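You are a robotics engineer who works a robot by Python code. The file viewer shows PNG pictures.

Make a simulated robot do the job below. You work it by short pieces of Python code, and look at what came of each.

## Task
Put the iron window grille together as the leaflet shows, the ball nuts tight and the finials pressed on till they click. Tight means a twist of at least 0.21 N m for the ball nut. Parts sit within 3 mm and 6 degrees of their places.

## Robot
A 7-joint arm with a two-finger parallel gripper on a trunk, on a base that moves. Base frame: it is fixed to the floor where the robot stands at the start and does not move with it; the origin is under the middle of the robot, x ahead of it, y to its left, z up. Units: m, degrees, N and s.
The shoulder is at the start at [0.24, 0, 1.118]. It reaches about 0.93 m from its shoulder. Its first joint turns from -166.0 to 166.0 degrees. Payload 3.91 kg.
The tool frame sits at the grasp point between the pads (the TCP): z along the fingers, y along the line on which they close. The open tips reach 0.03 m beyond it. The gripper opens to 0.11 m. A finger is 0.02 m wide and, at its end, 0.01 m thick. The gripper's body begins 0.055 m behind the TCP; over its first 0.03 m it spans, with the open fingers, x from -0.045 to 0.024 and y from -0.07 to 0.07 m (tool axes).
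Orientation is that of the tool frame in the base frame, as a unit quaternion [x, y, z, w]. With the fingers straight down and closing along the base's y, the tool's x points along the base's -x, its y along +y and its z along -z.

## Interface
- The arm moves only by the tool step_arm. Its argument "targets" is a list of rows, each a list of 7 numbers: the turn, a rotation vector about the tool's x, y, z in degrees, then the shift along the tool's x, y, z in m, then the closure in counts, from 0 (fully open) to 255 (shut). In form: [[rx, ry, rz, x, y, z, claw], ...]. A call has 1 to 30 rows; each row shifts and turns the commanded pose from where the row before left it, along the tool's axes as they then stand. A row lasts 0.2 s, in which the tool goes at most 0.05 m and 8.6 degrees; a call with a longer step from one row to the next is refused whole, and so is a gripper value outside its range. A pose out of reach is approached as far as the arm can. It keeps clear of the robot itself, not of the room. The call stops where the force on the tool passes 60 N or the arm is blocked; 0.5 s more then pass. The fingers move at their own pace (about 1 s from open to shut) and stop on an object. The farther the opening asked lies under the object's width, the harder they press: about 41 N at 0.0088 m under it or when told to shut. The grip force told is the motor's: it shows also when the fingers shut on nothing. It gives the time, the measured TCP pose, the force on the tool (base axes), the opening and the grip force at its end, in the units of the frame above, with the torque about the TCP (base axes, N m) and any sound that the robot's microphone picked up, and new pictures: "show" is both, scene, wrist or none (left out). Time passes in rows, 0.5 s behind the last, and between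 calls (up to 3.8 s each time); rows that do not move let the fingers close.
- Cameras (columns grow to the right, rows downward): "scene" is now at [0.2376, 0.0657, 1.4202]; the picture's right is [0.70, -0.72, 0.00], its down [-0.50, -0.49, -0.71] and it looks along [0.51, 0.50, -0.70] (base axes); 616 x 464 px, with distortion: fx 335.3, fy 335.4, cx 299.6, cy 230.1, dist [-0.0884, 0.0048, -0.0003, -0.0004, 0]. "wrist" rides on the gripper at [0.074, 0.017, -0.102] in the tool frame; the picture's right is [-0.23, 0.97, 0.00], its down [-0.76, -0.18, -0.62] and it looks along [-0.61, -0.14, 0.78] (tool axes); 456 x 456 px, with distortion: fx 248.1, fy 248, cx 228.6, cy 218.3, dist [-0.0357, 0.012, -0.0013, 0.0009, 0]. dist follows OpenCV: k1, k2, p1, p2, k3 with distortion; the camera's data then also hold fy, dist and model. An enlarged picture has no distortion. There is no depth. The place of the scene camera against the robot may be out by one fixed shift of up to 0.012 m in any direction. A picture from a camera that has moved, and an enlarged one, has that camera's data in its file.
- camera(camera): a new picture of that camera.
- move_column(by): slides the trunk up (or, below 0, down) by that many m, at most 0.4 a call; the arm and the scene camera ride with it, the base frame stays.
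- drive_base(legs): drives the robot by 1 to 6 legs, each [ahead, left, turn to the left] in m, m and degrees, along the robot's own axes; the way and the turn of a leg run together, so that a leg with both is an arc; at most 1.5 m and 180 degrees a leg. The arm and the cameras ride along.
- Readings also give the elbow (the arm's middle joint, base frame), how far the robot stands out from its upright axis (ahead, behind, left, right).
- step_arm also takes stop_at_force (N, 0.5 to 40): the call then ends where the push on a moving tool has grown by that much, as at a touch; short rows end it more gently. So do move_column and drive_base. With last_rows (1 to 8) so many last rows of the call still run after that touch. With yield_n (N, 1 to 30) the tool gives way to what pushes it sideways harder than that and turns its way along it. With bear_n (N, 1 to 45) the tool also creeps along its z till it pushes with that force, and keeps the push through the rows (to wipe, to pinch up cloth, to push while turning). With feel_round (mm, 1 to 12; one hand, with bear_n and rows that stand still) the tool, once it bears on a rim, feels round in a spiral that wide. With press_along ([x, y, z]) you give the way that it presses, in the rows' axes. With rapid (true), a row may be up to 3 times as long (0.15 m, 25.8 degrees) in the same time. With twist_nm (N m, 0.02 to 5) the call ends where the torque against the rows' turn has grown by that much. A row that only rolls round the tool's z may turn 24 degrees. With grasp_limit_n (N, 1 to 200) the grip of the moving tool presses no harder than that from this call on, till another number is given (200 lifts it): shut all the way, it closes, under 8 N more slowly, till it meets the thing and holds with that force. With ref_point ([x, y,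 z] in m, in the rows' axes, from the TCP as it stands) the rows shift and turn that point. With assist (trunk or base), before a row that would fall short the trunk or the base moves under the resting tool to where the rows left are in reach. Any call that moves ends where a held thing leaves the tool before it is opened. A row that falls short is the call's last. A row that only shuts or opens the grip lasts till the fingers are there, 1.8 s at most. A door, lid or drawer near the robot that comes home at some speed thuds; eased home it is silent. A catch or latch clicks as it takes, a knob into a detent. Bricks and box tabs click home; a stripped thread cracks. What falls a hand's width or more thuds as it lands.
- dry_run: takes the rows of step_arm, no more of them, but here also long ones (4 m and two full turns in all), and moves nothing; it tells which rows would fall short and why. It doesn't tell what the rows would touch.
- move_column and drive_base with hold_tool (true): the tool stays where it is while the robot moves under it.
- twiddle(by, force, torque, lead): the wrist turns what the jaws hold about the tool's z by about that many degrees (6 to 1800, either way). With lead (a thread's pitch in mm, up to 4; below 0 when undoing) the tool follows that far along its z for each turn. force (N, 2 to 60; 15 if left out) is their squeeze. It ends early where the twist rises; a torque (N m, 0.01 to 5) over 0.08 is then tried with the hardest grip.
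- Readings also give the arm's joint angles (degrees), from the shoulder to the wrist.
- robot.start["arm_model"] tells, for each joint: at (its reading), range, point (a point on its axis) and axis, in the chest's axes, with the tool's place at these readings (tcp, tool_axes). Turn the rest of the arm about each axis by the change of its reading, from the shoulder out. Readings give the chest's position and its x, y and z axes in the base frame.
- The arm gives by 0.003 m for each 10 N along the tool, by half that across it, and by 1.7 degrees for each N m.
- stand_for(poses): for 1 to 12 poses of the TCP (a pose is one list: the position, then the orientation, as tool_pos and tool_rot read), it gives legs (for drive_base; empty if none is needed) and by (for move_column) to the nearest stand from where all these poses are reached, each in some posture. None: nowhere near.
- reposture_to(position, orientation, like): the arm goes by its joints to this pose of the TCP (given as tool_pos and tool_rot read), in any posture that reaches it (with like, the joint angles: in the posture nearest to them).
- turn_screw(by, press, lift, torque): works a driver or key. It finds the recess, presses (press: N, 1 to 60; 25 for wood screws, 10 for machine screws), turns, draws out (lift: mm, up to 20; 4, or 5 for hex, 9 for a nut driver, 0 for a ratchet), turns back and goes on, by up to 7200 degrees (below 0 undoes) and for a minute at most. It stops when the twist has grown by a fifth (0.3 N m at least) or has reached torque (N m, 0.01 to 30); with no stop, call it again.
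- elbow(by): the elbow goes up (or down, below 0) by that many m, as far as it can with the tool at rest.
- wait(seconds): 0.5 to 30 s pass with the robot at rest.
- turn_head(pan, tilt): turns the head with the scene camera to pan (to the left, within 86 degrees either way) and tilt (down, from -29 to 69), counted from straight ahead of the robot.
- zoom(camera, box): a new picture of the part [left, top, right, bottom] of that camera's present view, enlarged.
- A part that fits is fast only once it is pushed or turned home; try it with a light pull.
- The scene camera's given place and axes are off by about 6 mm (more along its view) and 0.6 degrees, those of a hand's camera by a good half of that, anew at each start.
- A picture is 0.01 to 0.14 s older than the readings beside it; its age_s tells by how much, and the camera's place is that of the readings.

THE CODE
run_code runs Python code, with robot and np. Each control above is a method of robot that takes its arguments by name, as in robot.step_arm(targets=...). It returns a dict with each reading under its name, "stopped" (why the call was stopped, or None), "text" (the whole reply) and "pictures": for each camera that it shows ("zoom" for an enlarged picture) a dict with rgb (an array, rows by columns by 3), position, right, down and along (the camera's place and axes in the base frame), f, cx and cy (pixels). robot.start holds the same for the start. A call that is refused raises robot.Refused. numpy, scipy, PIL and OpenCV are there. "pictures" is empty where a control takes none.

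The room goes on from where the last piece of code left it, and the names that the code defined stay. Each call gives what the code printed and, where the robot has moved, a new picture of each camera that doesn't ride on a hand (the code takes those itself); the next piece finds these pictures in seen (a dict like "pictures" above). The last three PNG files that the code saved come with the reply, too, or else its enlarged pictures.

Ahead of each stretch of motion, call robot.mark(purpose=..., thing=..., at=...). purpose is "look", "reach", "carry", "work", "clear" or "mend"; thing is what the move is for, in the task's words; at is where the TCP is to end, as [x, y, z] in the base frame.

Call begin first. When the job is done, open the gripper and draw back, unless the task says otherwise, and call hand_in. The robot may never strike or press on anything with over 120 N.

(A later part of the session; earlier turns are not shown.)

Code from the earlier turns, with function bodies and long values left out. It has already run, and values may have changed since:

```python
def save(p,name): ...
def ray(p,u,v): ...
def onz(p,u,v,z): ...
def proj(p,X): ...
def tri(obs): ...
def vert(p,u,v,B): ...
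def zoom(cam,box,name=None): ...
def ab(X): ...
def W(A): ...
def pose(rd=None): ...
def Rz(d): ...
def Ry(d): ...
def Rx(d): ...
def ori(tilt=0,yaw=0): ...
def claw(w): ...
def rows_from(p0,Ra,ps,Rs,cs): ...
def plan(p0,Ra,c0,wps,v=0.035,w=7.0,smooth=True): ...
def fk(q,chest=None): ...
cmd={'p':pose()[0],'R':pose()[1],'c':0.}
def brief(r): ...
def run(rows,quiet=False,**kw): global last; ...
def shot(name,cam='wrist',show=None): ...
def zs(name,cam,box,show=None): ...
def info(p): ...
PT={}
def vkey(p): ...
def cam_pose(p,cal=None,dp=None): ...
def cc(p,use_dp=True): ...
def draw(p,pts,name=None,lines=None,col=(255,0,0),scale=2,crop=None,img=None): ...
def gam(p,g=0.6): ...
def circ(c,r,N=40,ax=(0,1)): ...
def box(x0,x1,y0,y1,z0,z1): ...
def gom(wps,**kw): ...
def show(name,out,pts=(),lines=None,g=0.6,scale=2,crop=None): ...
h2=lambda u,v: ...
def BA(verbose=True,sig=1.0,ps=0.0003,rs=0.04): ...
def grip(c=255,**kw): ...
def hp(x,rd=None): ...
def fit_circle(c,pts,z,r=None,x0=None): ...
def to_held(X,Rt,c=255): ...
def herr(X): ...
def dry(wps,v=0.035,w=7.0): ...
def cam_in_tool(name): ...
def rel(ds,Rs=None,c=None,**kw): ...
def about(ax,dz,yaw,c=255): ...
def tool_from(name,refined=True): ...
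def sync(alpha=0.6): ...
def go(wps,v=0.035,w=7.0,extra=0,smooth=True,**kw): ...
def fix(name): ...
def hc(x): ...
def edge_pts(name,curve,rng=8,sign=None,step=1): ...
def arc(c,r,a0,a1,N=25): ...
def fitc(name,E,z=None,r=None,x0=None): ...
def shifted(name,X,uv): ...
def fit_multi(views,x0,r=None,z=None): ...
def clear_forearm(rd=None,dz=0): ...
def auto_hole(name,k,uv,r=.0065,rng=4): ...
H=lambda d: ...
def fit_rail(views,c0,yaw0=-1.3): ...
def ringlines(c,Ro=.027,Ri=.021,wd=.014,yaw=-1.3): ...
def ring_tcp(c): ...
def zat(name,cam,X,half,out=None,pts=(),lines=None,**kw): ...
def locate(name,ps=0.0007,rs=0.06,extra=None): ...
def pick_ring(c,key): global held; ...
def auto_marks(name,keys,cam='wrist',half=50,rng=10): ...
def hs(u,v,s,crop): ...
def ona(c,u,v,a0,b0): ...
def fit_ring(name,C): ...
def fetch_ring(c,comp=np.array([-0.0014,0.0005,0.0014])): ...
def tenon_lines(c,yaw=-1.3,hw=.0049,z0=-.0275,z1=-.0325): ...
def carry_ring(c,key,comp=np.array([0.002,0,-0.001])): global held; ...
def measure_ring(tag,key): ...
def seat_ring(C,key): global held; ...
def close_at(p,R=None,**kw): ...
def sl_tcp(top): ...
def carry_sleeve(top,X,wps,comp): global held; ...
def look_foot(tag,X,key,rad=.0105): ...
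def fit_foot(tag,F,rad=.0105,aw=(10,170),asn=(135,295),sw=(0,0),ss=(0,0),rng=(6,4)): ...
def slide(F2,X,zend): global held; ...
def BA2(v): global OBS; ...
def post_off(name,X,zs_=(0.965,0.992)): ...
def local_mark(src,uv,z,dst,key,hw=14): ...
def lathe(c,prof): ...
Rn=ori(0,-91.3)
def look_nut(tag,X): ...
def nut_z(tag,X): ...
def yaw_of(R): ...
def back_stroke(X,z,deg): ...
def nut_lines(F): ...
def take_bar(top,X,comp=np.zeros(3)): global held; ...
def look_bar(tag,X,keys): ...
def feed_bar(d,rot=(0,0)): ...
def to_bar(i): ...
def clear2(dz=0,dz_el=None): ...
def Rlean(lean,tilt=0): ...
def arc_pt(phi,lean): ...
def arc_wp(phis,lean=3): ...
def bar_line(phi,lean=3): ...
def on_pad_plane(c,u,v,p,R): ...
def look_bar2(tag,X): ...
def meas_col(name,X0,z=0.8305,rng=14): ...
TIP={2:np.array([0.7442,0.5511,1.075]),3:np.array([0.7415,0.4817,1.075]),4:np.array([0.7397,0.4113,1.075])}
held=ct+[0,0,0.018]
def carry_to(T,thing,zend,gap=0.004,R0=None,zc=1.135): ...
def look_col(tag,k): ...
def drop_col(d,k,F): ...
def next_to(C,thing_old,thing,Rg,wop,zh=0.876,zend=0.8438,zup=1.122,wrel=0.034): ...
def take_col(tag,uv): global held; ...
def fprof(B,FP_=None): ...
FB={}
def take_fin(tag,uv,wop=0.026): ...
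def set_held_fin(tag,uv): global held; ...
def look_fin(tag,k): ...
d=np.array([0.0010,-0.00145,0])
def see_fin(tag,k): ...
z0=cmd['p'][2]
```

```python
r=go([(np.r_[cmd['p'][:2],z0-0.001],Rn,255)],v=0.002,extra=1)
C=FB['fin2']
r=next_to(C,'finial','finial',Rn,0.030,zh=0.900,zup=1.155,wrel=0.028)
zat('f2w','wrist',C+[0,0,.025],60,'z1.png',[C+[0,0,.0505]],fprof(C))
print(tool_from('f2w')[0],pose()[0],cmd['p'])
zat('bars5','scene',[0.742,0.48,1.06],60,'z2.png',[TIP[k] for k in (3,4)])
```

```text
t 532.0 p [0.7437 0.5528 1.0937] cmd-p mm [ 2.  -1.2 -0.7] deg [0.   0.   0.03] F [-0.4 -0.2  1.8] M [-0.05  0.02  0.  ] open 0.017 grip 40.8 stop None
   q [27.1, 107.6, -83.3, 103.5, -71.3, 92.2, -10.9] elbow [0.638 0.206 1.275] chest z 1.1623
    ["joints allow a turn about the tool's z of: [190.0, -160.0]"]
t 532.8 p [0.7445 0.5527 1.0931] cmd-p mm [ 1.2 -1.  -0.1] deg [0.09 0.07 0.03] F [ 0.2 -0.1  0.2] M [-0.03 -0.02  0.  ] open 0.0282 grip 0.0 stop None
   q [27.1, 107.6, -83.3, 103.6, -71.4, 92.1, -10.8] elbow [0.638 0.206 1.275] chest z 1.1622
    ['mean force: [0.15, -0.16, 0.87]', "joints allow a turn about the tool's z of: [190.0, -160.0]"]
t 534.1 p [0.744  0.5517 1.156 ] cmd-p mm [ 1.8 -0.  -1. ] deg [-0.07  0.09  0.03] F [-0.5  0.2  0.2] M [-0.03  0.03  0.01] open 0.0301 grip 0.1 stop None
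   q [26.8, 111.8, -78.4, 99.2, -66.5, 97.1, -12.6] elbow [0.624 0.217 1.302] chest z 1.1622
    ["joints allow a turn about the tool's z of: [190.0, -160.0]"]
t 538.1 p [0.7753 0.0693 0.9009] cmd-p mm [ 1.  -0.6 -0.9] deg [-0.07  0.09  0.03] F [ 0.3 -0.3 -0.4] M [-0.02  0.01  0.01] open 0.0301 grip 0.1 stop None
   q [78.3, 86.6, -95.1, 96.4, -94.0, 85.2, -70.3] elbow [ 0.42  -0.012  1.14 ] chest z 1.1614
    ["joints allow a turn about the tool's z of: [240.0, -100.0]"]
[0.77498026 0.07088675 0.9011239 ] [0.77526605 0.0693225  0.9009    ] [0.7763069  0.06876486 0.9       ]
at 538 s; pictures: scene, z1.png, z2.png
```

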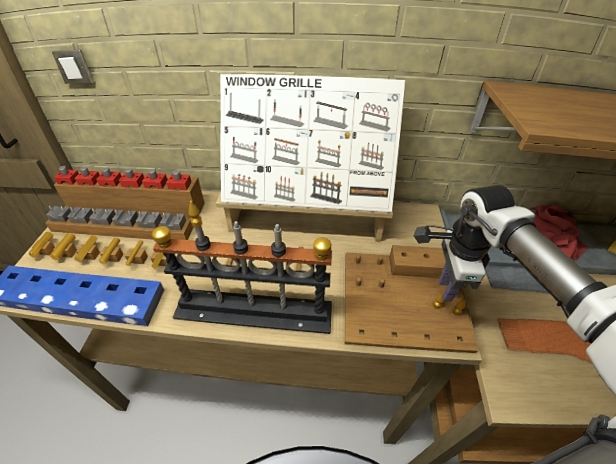

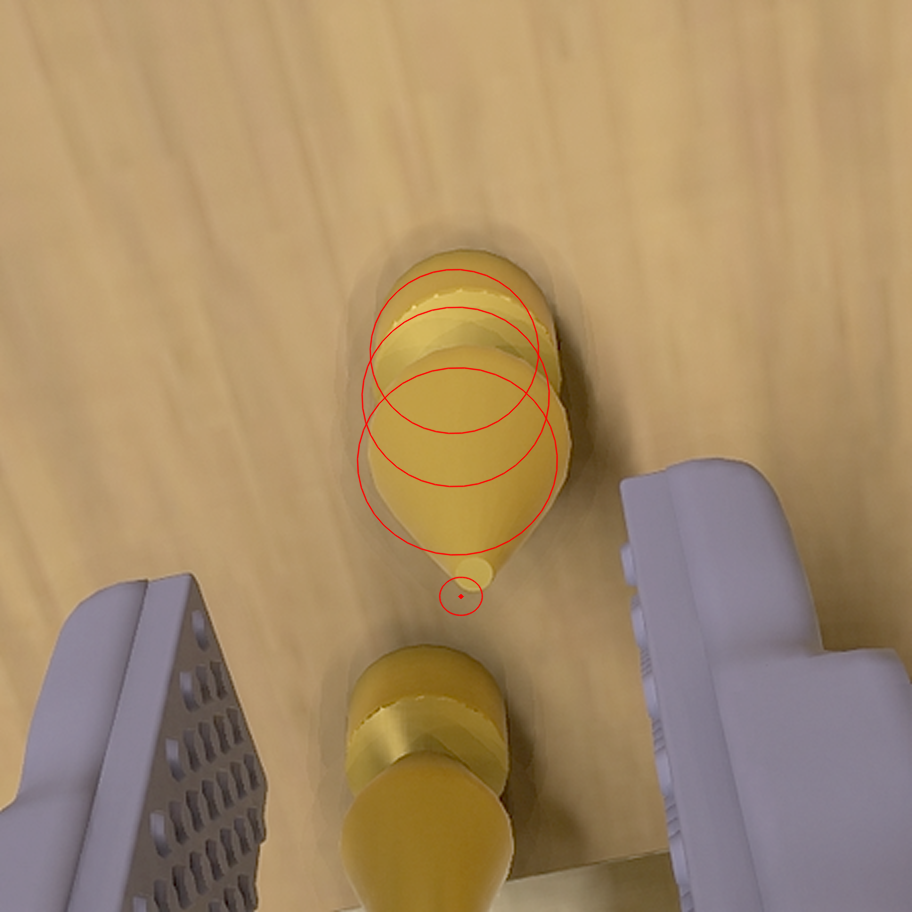

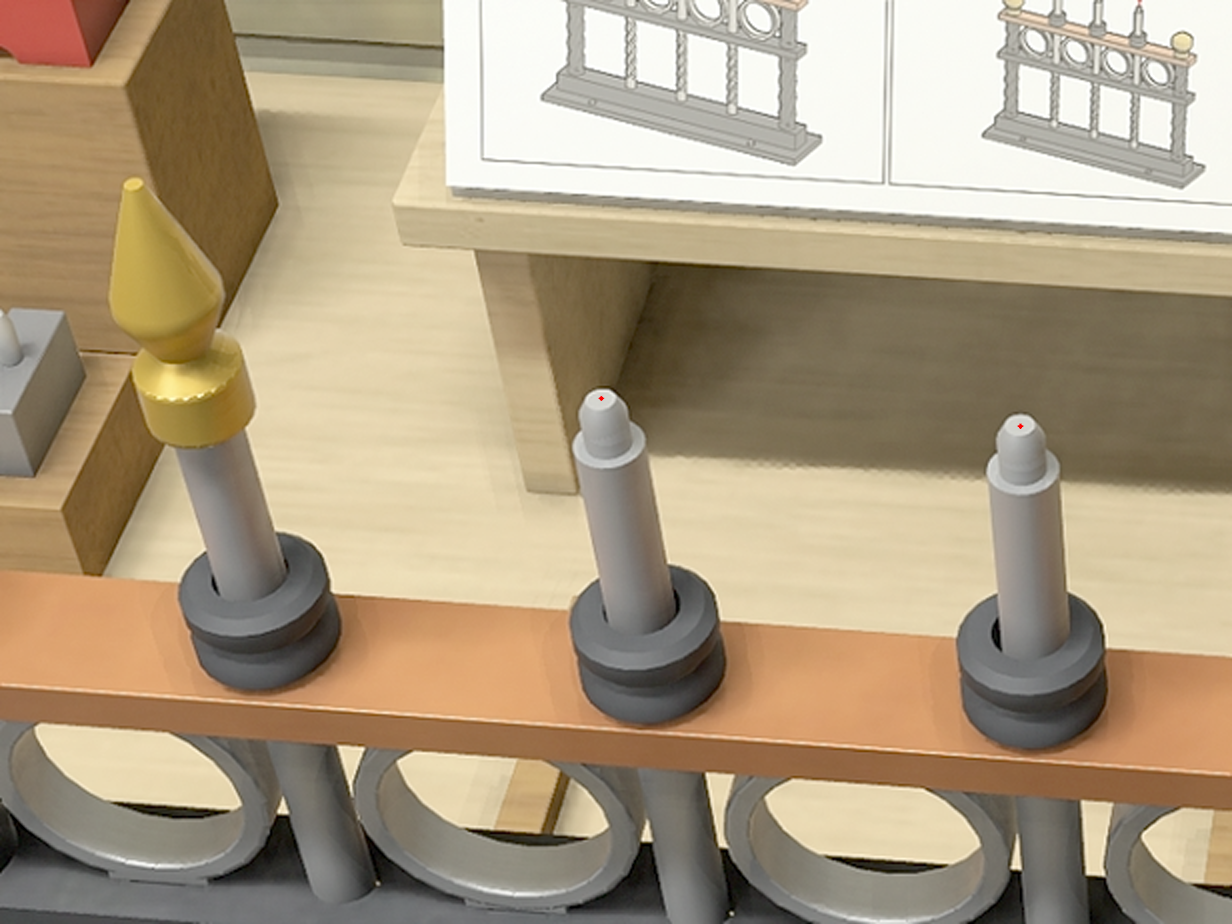

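```python
r,B=take_fin('f2',(473,574),wop=0.028)
```

```text
tip [0.7777 0.0704 0.863 ] corr [  2.7  -0.5 -38.1]
t 539.4 p [0.7795 0.0682 0.8439] cmd-p mm [-1.   0.2 -0.9] deg [-0.07  0.09  0.03] F [ 0.3  0.1 -0.2] M [0.01 0.03 0.01] open 0.0281 grip 0.1 stop None
   q [77.1, 82.6, -99.6, 93.4, -97.9, 80.8, -71.1] elbow [ 0.428 -0.007  1.111] chest z 1.1614
    ["joints allow a turn about the tool's z of: [260.0, -100.0]"]
t 540.2 p [0.7794 0.0682 0.8439] cmd-p mm [-0.9  0.2 -0.9] deg [-0.07  0.09  0.03] F [-0.1  0.3  0.1] M [-0.   -0.01 -0.01] open 0.0172 grip 41.0 stop None
   q [77.1, 82.6, -99.6, 93.4, -97.9, 80.8, -71.1] elbow [ 0.428 -0.007  1.111] chest z 1.1614
    ['mean force: [-0.08, 0.0, 0.31]', "joints allow a turn about the tool's z of: [260.0, -100.0]"]
B0 [0.7771496  0.06860277 0.8125    ] pic z 0.8438415389188247 read z 0.8439
at 540 s; pictures: scene, z1.png
```

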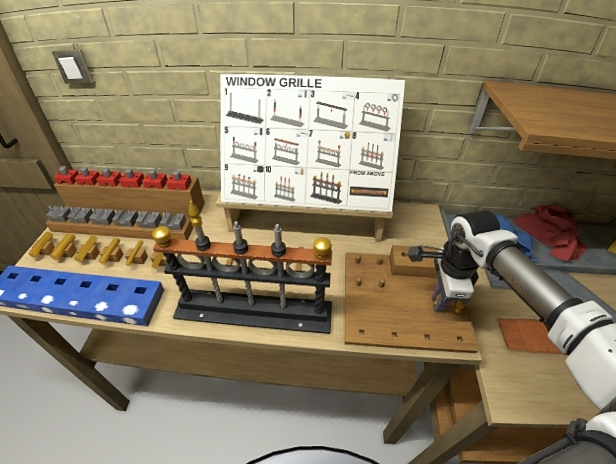

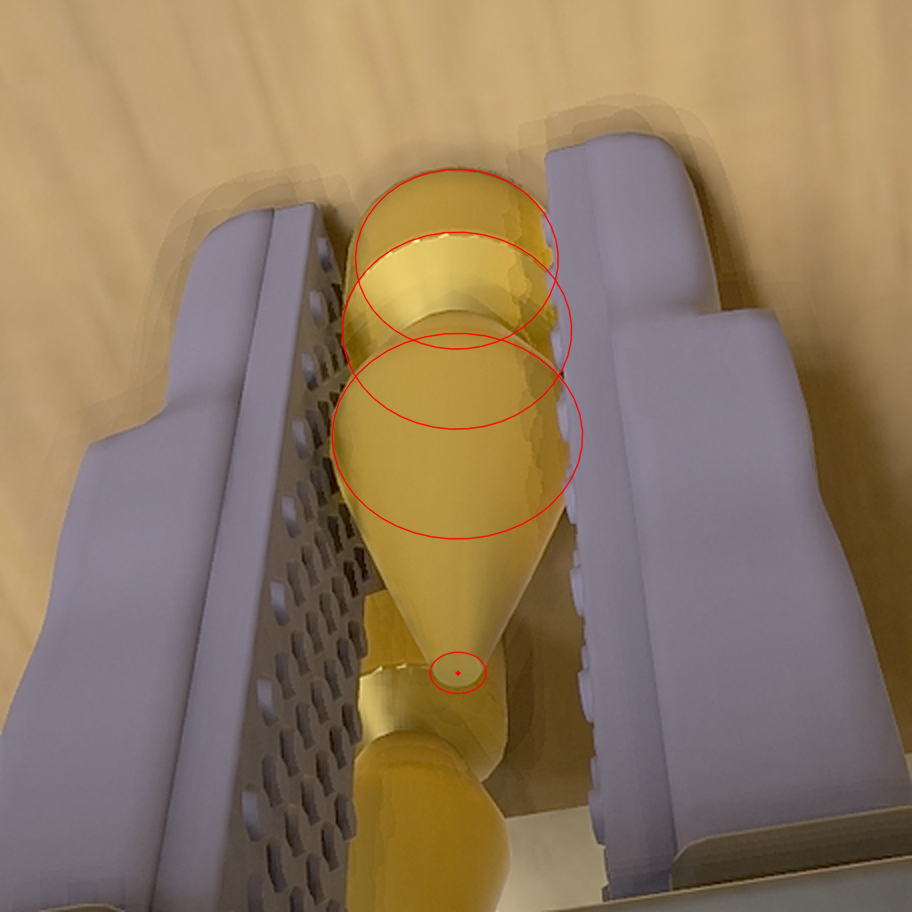

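```python
set_held_fin('f2',(458,670))
r=carry_to(TIP[3],'finial',1.096,gap=0.005,zc=1.137);F=look_fin('n2',3)
```

```text
held [ 0.00021 -0.00044  0.03134]
t 544.9 p [0.7407 0.4824 1.1116] cmd-p mm [ 1.4 -1.1 -0.3] deg [0.   0.   0.03] F [-0.2  0.3 -0.6] M [0.01 0.03 0.03] open 0.0172 grip 40.7 stop None
   q [38.8, 110.2, -80.2, 108.7, -67.8, 92.3, -16.5] elbow [0.599 0.151 1.291] chest z 1.1595
    ["joints allow a turn about the tool's z of: [190.0, -160.0]"]
F [0.7403 0.4827 1.0795] T [0.7417 0.4815 1.075 ] pic-read [ 0.1  0.1 -0.8] F by reading [0.7403 0.4826 1.0803] (np.int64(210), np.int64(131), np.int64(410), np.int64(331))
at 545 s; pictures: scene, z3.png, z1.png, z2.png
```

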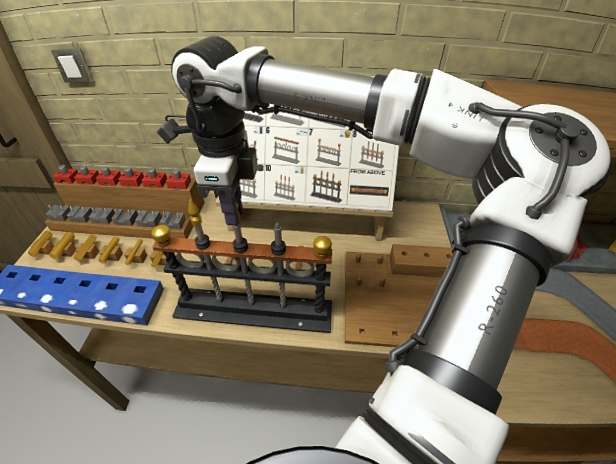

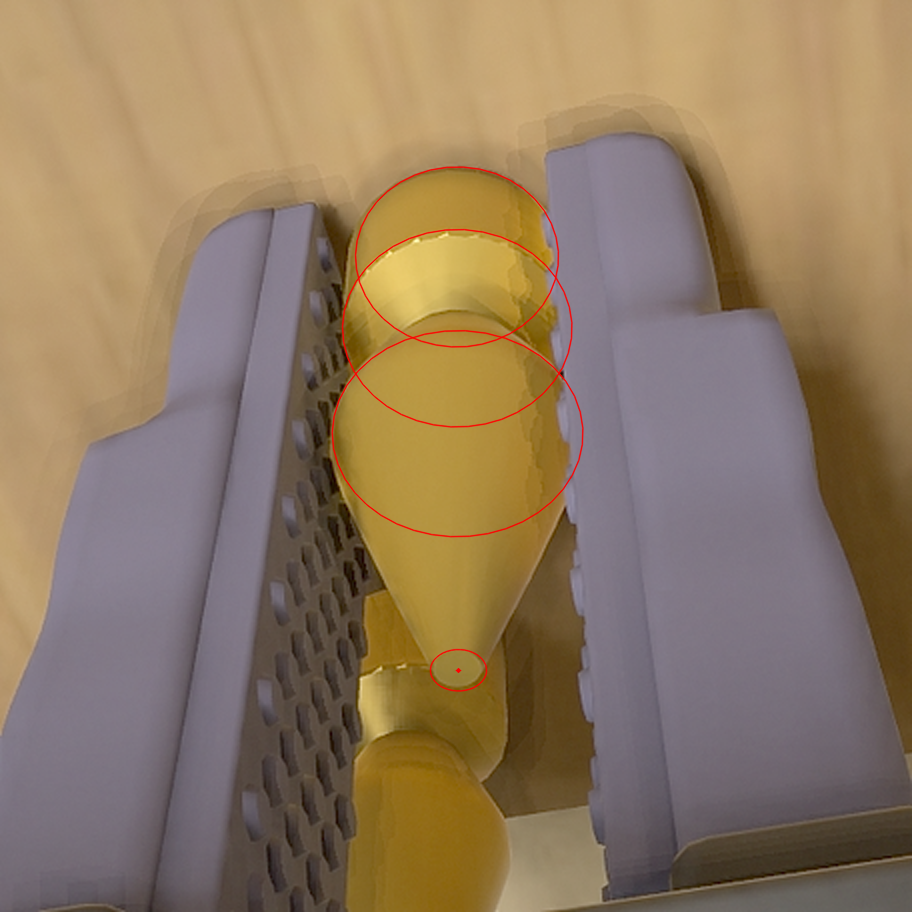

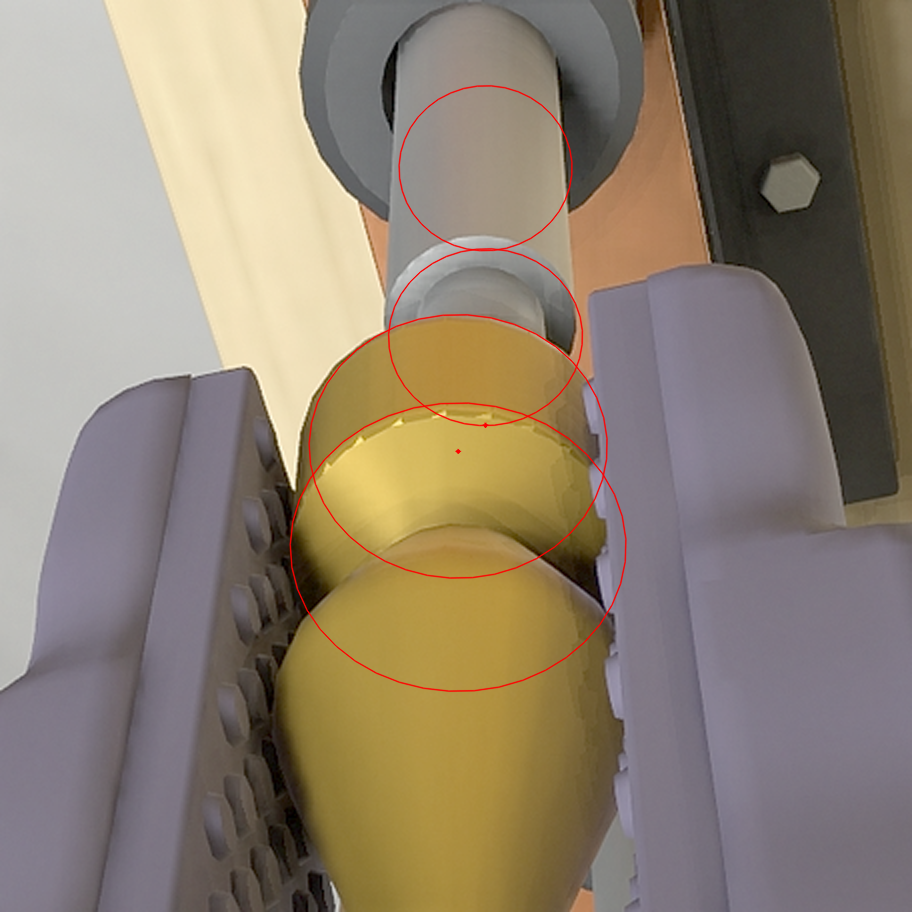

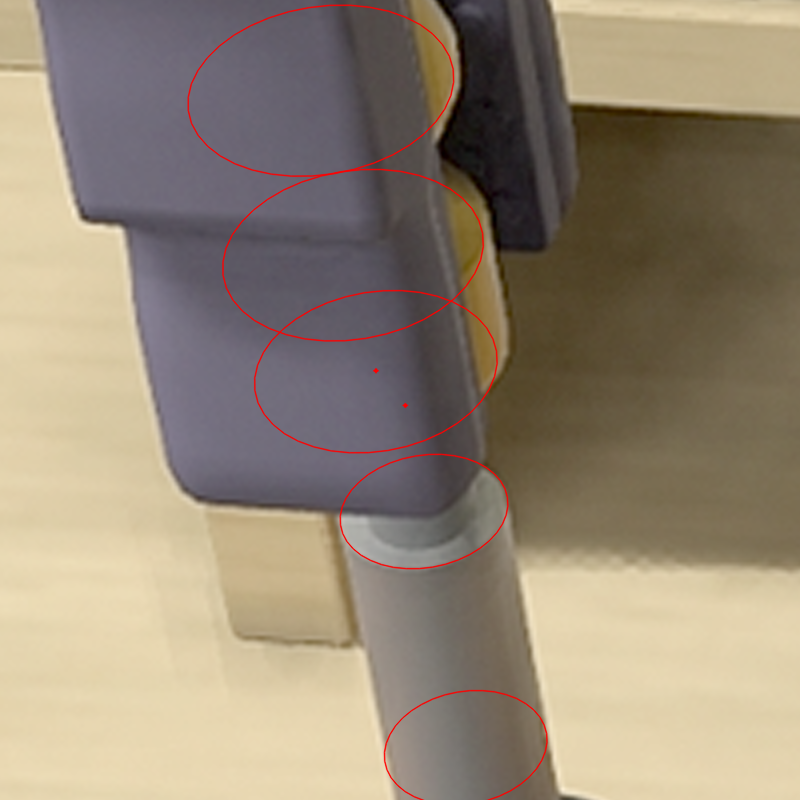

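```python
def press_fin(d):
    d=np.array([d[0],d[1],0.]);robot.mark(purpose='work',thing='finial',at=W(cmd['p']+d+[0,0,-0.017]).tolist())
    r=rel([d+[0,0,-0.004],d+[0,0,-0.025]],v=0.0022,stop_at_force=14);print('finial bottom',hp(held).round(4));return r
r=press_fin((0.00135,-0.0004))
see_fin('n2b',3)
```

```text
t 547.9 p [0.7423 0.4825 1.0943] cmd-p mm [ 1.1 -1.6 -0. ] deg [-0.04  0.25  0.03] F [-1.2 -0.7  3.1] M [ 0.01 -0.03  0.  ] open 0.0172 grip 40.9 stop stopped in row 12: the force on the tool changed by as much as was asked; the commanded pose now lies on the row's line, as far along as the tool got
   q [38.7, 109.1, -81.8, 109.6, -69.4, 90.9, -16.2] elbow [0.602 0.149 1.28 ] chest z 1.1595
    ["joints allow a turn about the tool's z of: [190.0, -160.0]", 'heard: snap', "stopped in row 12: the force on the tool changed by as much as was asked; the commanded pose now lies on the row's line, as far along as the tool got"]
finial bottom [0.742  0.4828 1.063 ]
at 548 s; pictures: scene, z2.png, z1.png
```

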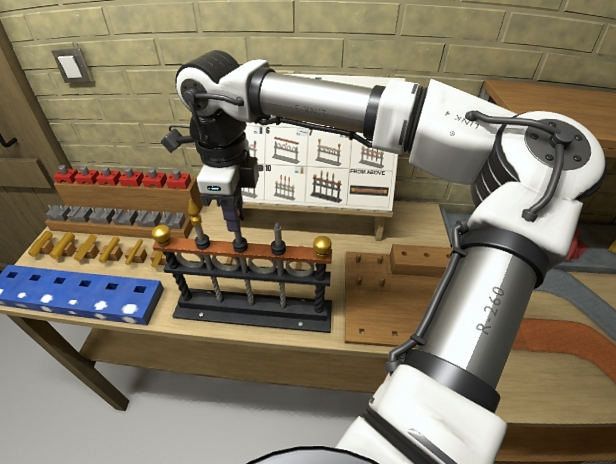

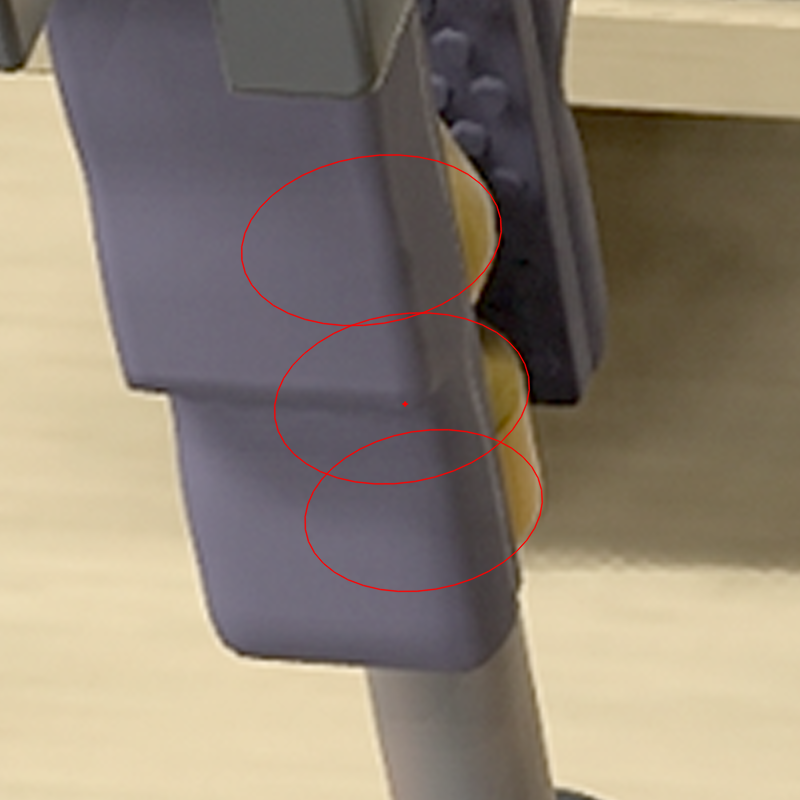

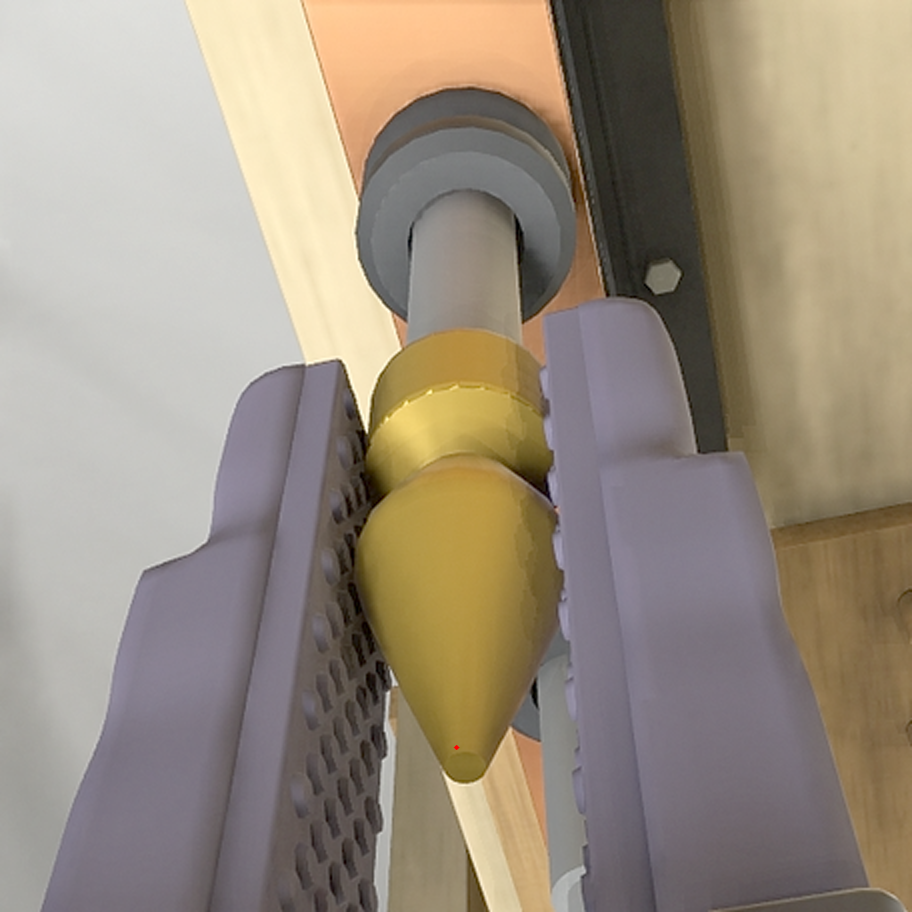

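```python
def pull_check():
    z0=cmd['p'][2]
    r=go([(np.r_[cmd['p'][:2],z0+0.0045],Rn,255)],v=0.002,extra=3)
    fz=[l for l in r['text'].split('\n') if l.startswith('mean force')][0];fz=eval(fz.split(':')[1])[2]
    ok=fz<-1.6;print('pull',fz,'holds',ok)
    if ok: go([(np.r_[cmd['p'][:2],z0-0.0003],Rn,255)],v=0.002,extra=1)
    return ok
if pull_check():
    C=FB['fin3']
    r=next_to(C,'finial','finial',Rn,0.030,zh=0.900,zup=1.155,wrel=0.028)
    zat('f3w','wrist',C+[0,0,.025],60,'z1.png',[C+[0,0,.0505]],fprof(C))
    print(tool_from('f3w')[0],pose()[0],cmd['p'])
    zat('bars6','scene',[0.742,0.48,1.06],60,'z2.png',[TIP[k] for k in (4,)])
```

```text
t 549.1 p [0.7425 0.4815 1.0979] cmd-p mm [ 0.9 -0.6  0.9] deg [0.   0.   0.03] F [ 0.3  0.  -2.4] M [ 0.02 -0.05 -0.01] open 0.0172 grip 40.7 stop None
   q [38.7, 109.3, -81.5, 109.3, -69.1, 91.3, -16.4] elbow [0.602 0.148 1.28 ] chest z 1.1594
    ['mean force: [0.19, 0.05, -2.92]', "joints allow a turn about the tool's z of: [190.0, -160.0]"]
pull -2.92 holds True
t 550.0 p [0.7412 0.4812 1.0943] cmd-p mm [ 2.3 -0.3 -0.3] deg [-0.07  0.09  0.03] F [-0.  -0.4  2.6] M [-0.03 -0.03 -0.01] open 0.0172 grip 41.0 stop None
   q [38.7, 109.1, -81.8, 109.6, -69.4, 91.0, -16.2] elbow [0.602 0.151 1.28 ] chest z 1.1596
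    ["joints allow a turn about the tool's z of: [190.0, -160.0]"]
t 550.8 p [0.7414 0.482  1.0939] cmd-p mm [ 2.1 -1.1  0.1] deg [-0.07  0.09  0.03] F [-0.5 -0.5 -1.7] M [-0.02 -0.03  0.02] open 0.0279 grip 0.0 stop None
   q [38.7, 109.0, -81.9, 109.7, -69.5, 90.9, -16.2] elbow [0.6   0.149 1.279] chest z 1.1595
    ['mean force: [0.34, 0.07, 0.95]', "joints allow a turn about the tool's z of: [190.0, -160.0]"]
t 552.1 p [0.7428 0.4821 1.1554] cmd-p mm [ 0.6 -1.3 -0.4] deg [-0.04  0.25  0.03] F [-0.7  0.1 -0.3] M [-0.02 -0.02  0.  ] open 0.0302 grip 0.1 stop None
   q [38.4, 113.0, -76.6, 104.9, -64.4, 96.0, -18.0] elbow [0.595 0.157 1.308] chest z 1.1595
    ["joints allow a turn about the tool's z of: [190.0, -160.0]"]
t 555.9 p [0.7583 0.0288 0.9008] cmd-p mm [ 3.6 -1.5 -0.8] deg [-0.13  0.19  0.03] F [ 0.3 -1.   1.1] M [-0.01 -0.02  0.03] open 0.0302 grip 0.1 stop None
   q [82.1, 85.6, -93.6, 94.6, -94.6, 86.6, -75.9] elbow [ 0.4   -0.017  1.127] chest z 1.1595
    ["joints allow a turn about the tool's z of: [250.0, -90.0]"]
[0.75921421 0.02948971 0.90151449] [0.7583073  0.02877869 0.9008    ] [0.76188097 0.02727491 0.9       ]
at 556 s; pictures: scene, z1.png, z2.png
```

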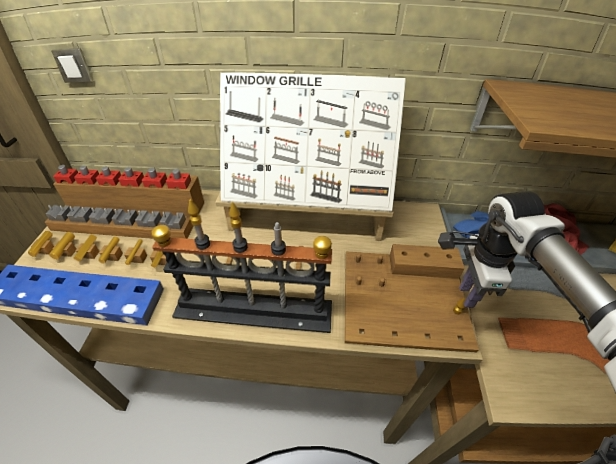

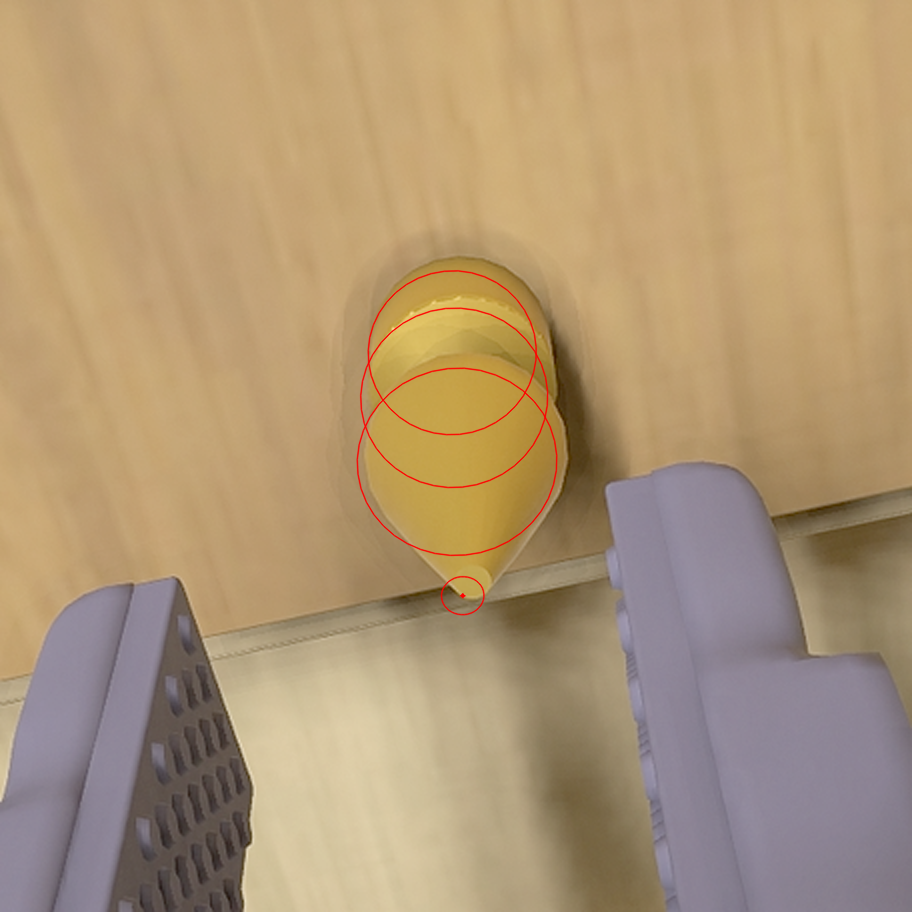

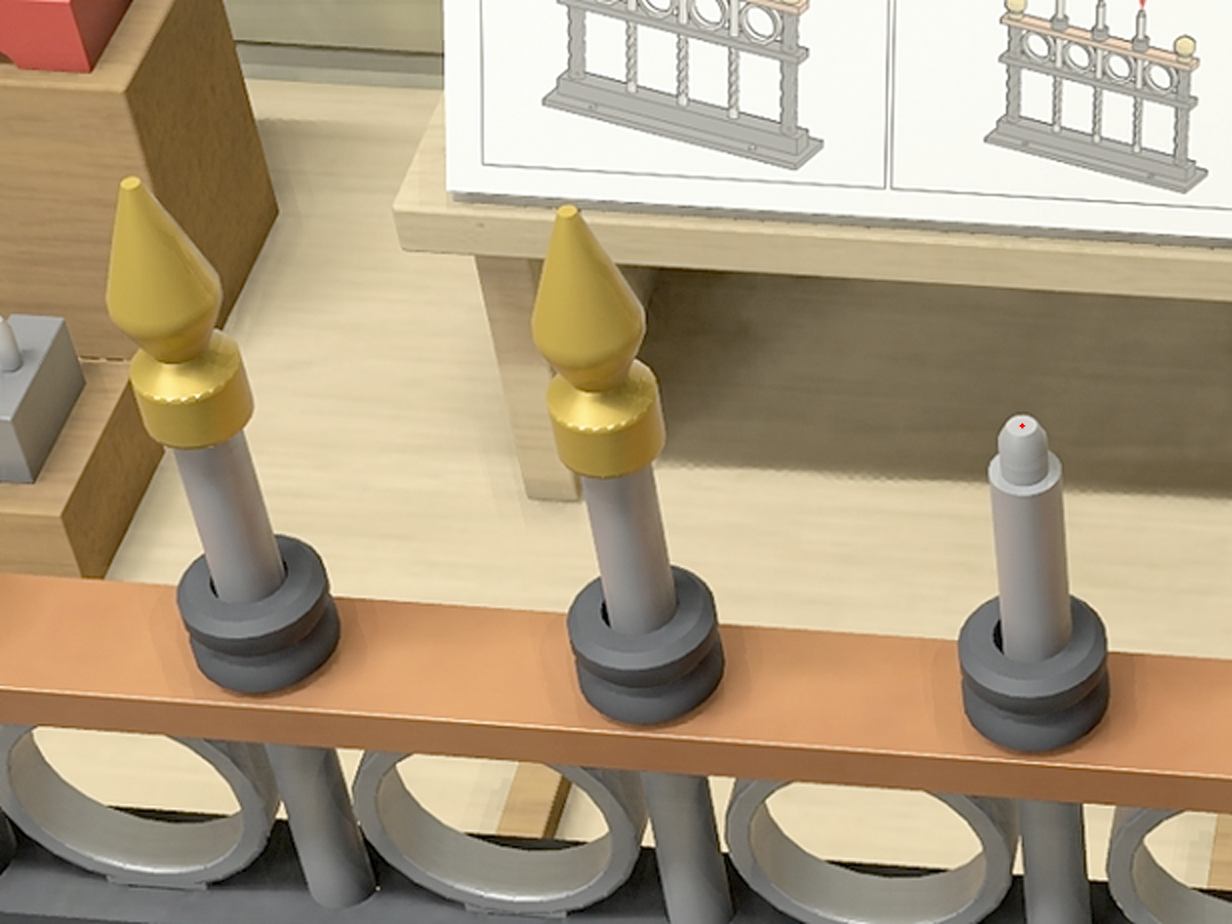

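```python
r,B=take_fin('f3',(473,581),wop=0.028);sync(0.6)
```

```text
tip [0.763  0.0283 0.863 ] corr [  3.8  -1.2 -38.5]
t 557.4 p [0.764  0.0268 0.8433] cmd-p mm [ 0.9 -0.5 -0.5] deg [-0.07  0.09  0.19] F [ 0.2 -0.1 -0.1] M [0.   0.04 0.03] open 0.0281 grip 0.2 stop None
   q [80.8, 80.5, -97.3, 91.1, -99.6, 82.8, -77.1] elbow [ 0.405 -0.012  1.096] chest z 1.1635
    ["joints allow a turn about the tool's z of: [260.0, -90.0]"]
t 558.5 p [0.7641 0.0268 0.8434] cmd-p mm [ 0.9 -0.5 -0.6] deg [-0.07  0.09  0.19] F [0.3 0.2 0.4] M [-0.01 -0.04 -0.03] open 0.0173 grip 40.9 stop None
   q [80.8, 80.6, -97.3, 91.1, -99.6, 82.8, -77.1] elbow [ 0.405 -0.012  1.096] chest z 1.1634
    ['mean force: [0.1, -0.11, 0.07]', "joints allow a turn about the tool's z of: [260.0, -90.0]"]
B0 [0.76293359 0.02677067 0.8125    ] pic z 0.8441689711910562 read z 0.8434
at 559 s; pictures: scene, z1.png
```

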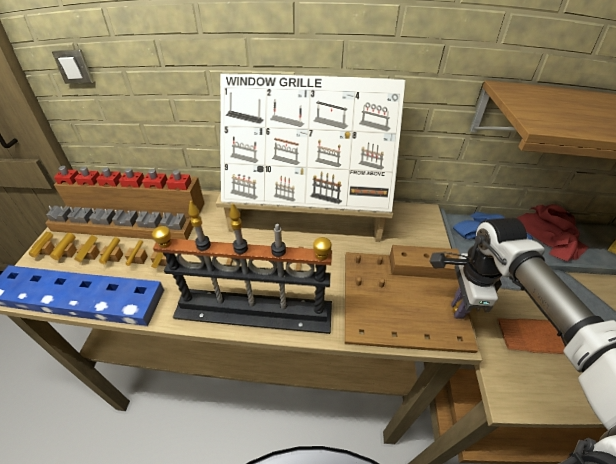

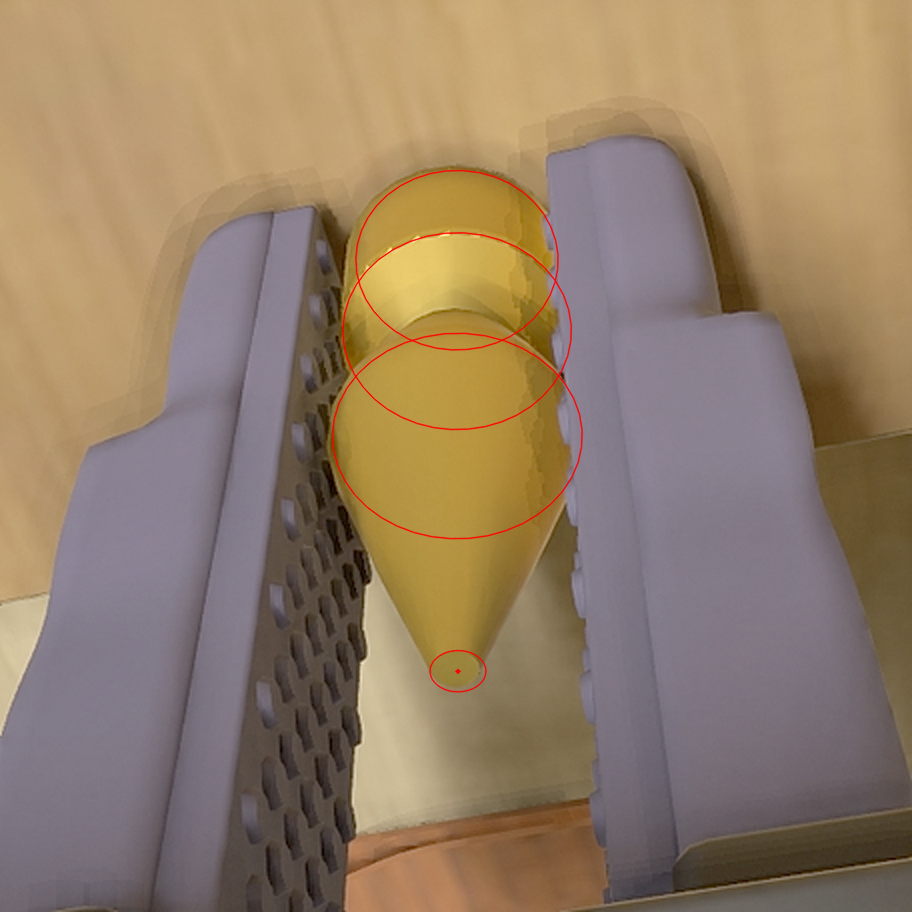

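```python
set_held_fin('f3',(456,670))
r=carry_to(TIP[4]+[0.0008,-0.0003,0],'finial',1.096,gap=0.005,zc=1.137);F=look_fin('n3',4)
```

```text
held [ 9.000e-05 -5.700e-04  3.167e-02]
t 563.2 p [0.74   0.4127 1.1105] cmd-p mm [ 1.3 -1.4  1.2] deg [0.09 0.07 0.12] F [ 0.1  0.1 -1.3] M [ 0.03 -0.03  0.01] open 0.0173 grip 40.3 stop None
   q [49.2, 108.7, -78.0, 112.4, -68.3, 93.5, -22.8] elbow [0.564 0.099 1.28 ] chest z 1.158
    ["joints allow a turn about the tool's z of: [200.0, -150.0]"]
F [0.7389 0.4136 1.0785] T [0.7399 0.4117 1.075 ] pic-read [-0.5  0.8 -0.4] F by reading [0.7394 0.4128 1.0788] (np.int64(208), np.int64(130), np.int64(408), np.int64(330))
at 563 s; pictures: scene, z3.png, z1.png, z2.png
```

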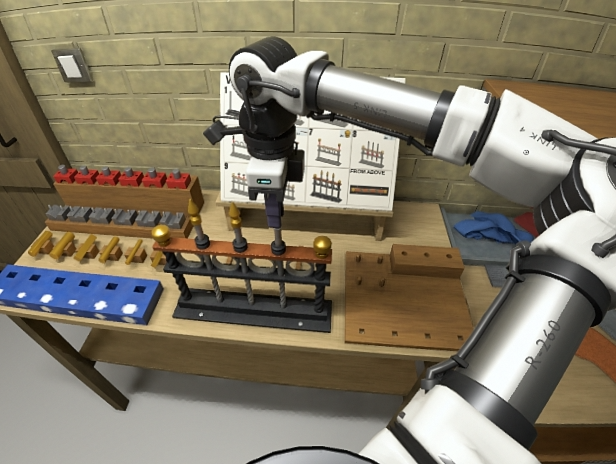

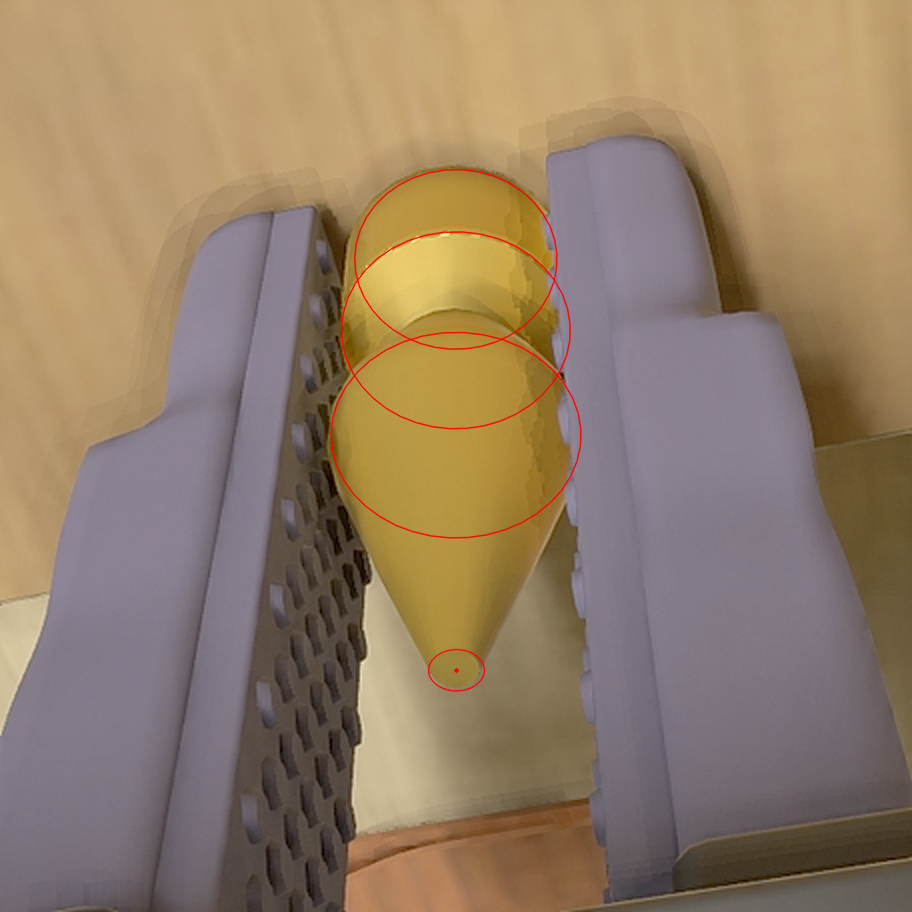

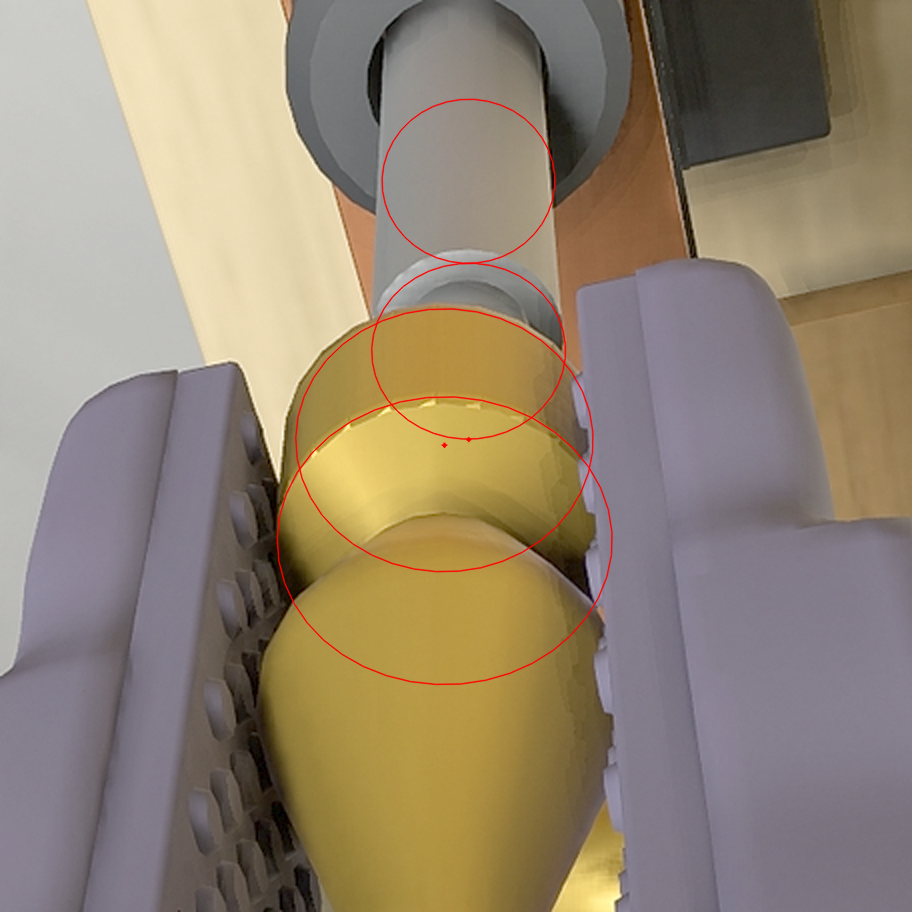

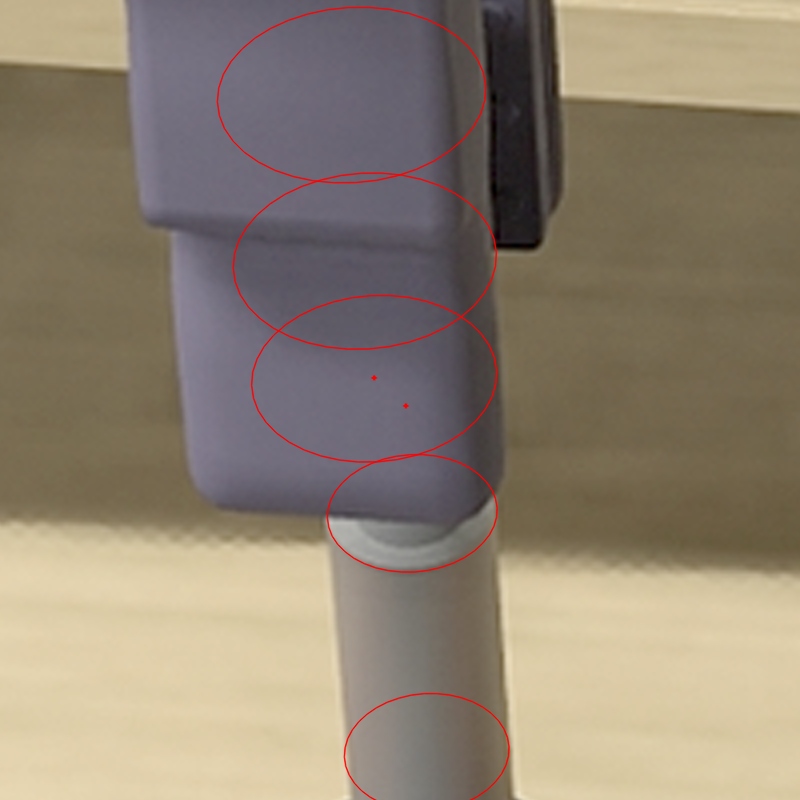

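```python
for tag,crop,k,(ul,ur) in (('n2',(210,131),3,(161,483)),('n3',(208,130),4,(186,503))):
    c=cc(tag+'s');pt,Rt=tool_from(tag+'w');out=[]
    for u,da in ((ul,-0.0175),(ur,-0.0095)):
        o,d=ray(c,crop[0]+(u+0.5)/4-0.5,crop[1]+430.5/4-0.5);X=o+d*(pt[0]+da-o[0])/d[0];out.append(X[1]);print(tag,X.round(4))
    print(tag,'finger centre b',np.mean(out).round(5),'pic b',pt[1].round(5),'bar',TIP[k][1])
```

```text
n2 [0.7233 0.4924 1.0889]
n2 [0.7313 0.4726 1.0828]
n2 finger centre b 0.48251 pic b 0.48251 bar 0.4815
n3 [0.7219 0.4234 1.0887]
n3 [0.7299 0.4033 1.0825]
n3 finger centre b 0.41336 pic b 0.41357 bar 0.4117
at 563 s; pictures: none, as the robot has not moved
```

```python
r=press_fin((0.0012,-0.0012))
see_fin('n3b',4)
```

```text
t 566.1 p [0.7408 0.4126 1.0945] cmd-p mm [ 1.6 -2.5 -0. ] deg [0.09 0.07 0.12] F [0.6 0.4 3.2] M [-0.    0.05  0.01] open 0.0173 grip 41.1 stop stopped in row 12: the force on the tool changed by as much as was asked; the commanded pose now lies on the row's line, as far along as the tool got
   q [49.2, 107.6, -79.6, 113.2, -69.8, 92.3, -22.7] elbow [0.564 0.098 1.272] chest z 1.158
    ["joints allow a turn about the tool's z of: [200.0, -150.0]", 'heard: snap', "stopped in row 12: the force on the tool changed by as much as was asked; the commanded pose now lies on the row's line, as far along as the tool got"]
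finial bottom [0.7403 0.4126 1.0628]
at 566 s; pictures: scene, z2.png, z1.png
```

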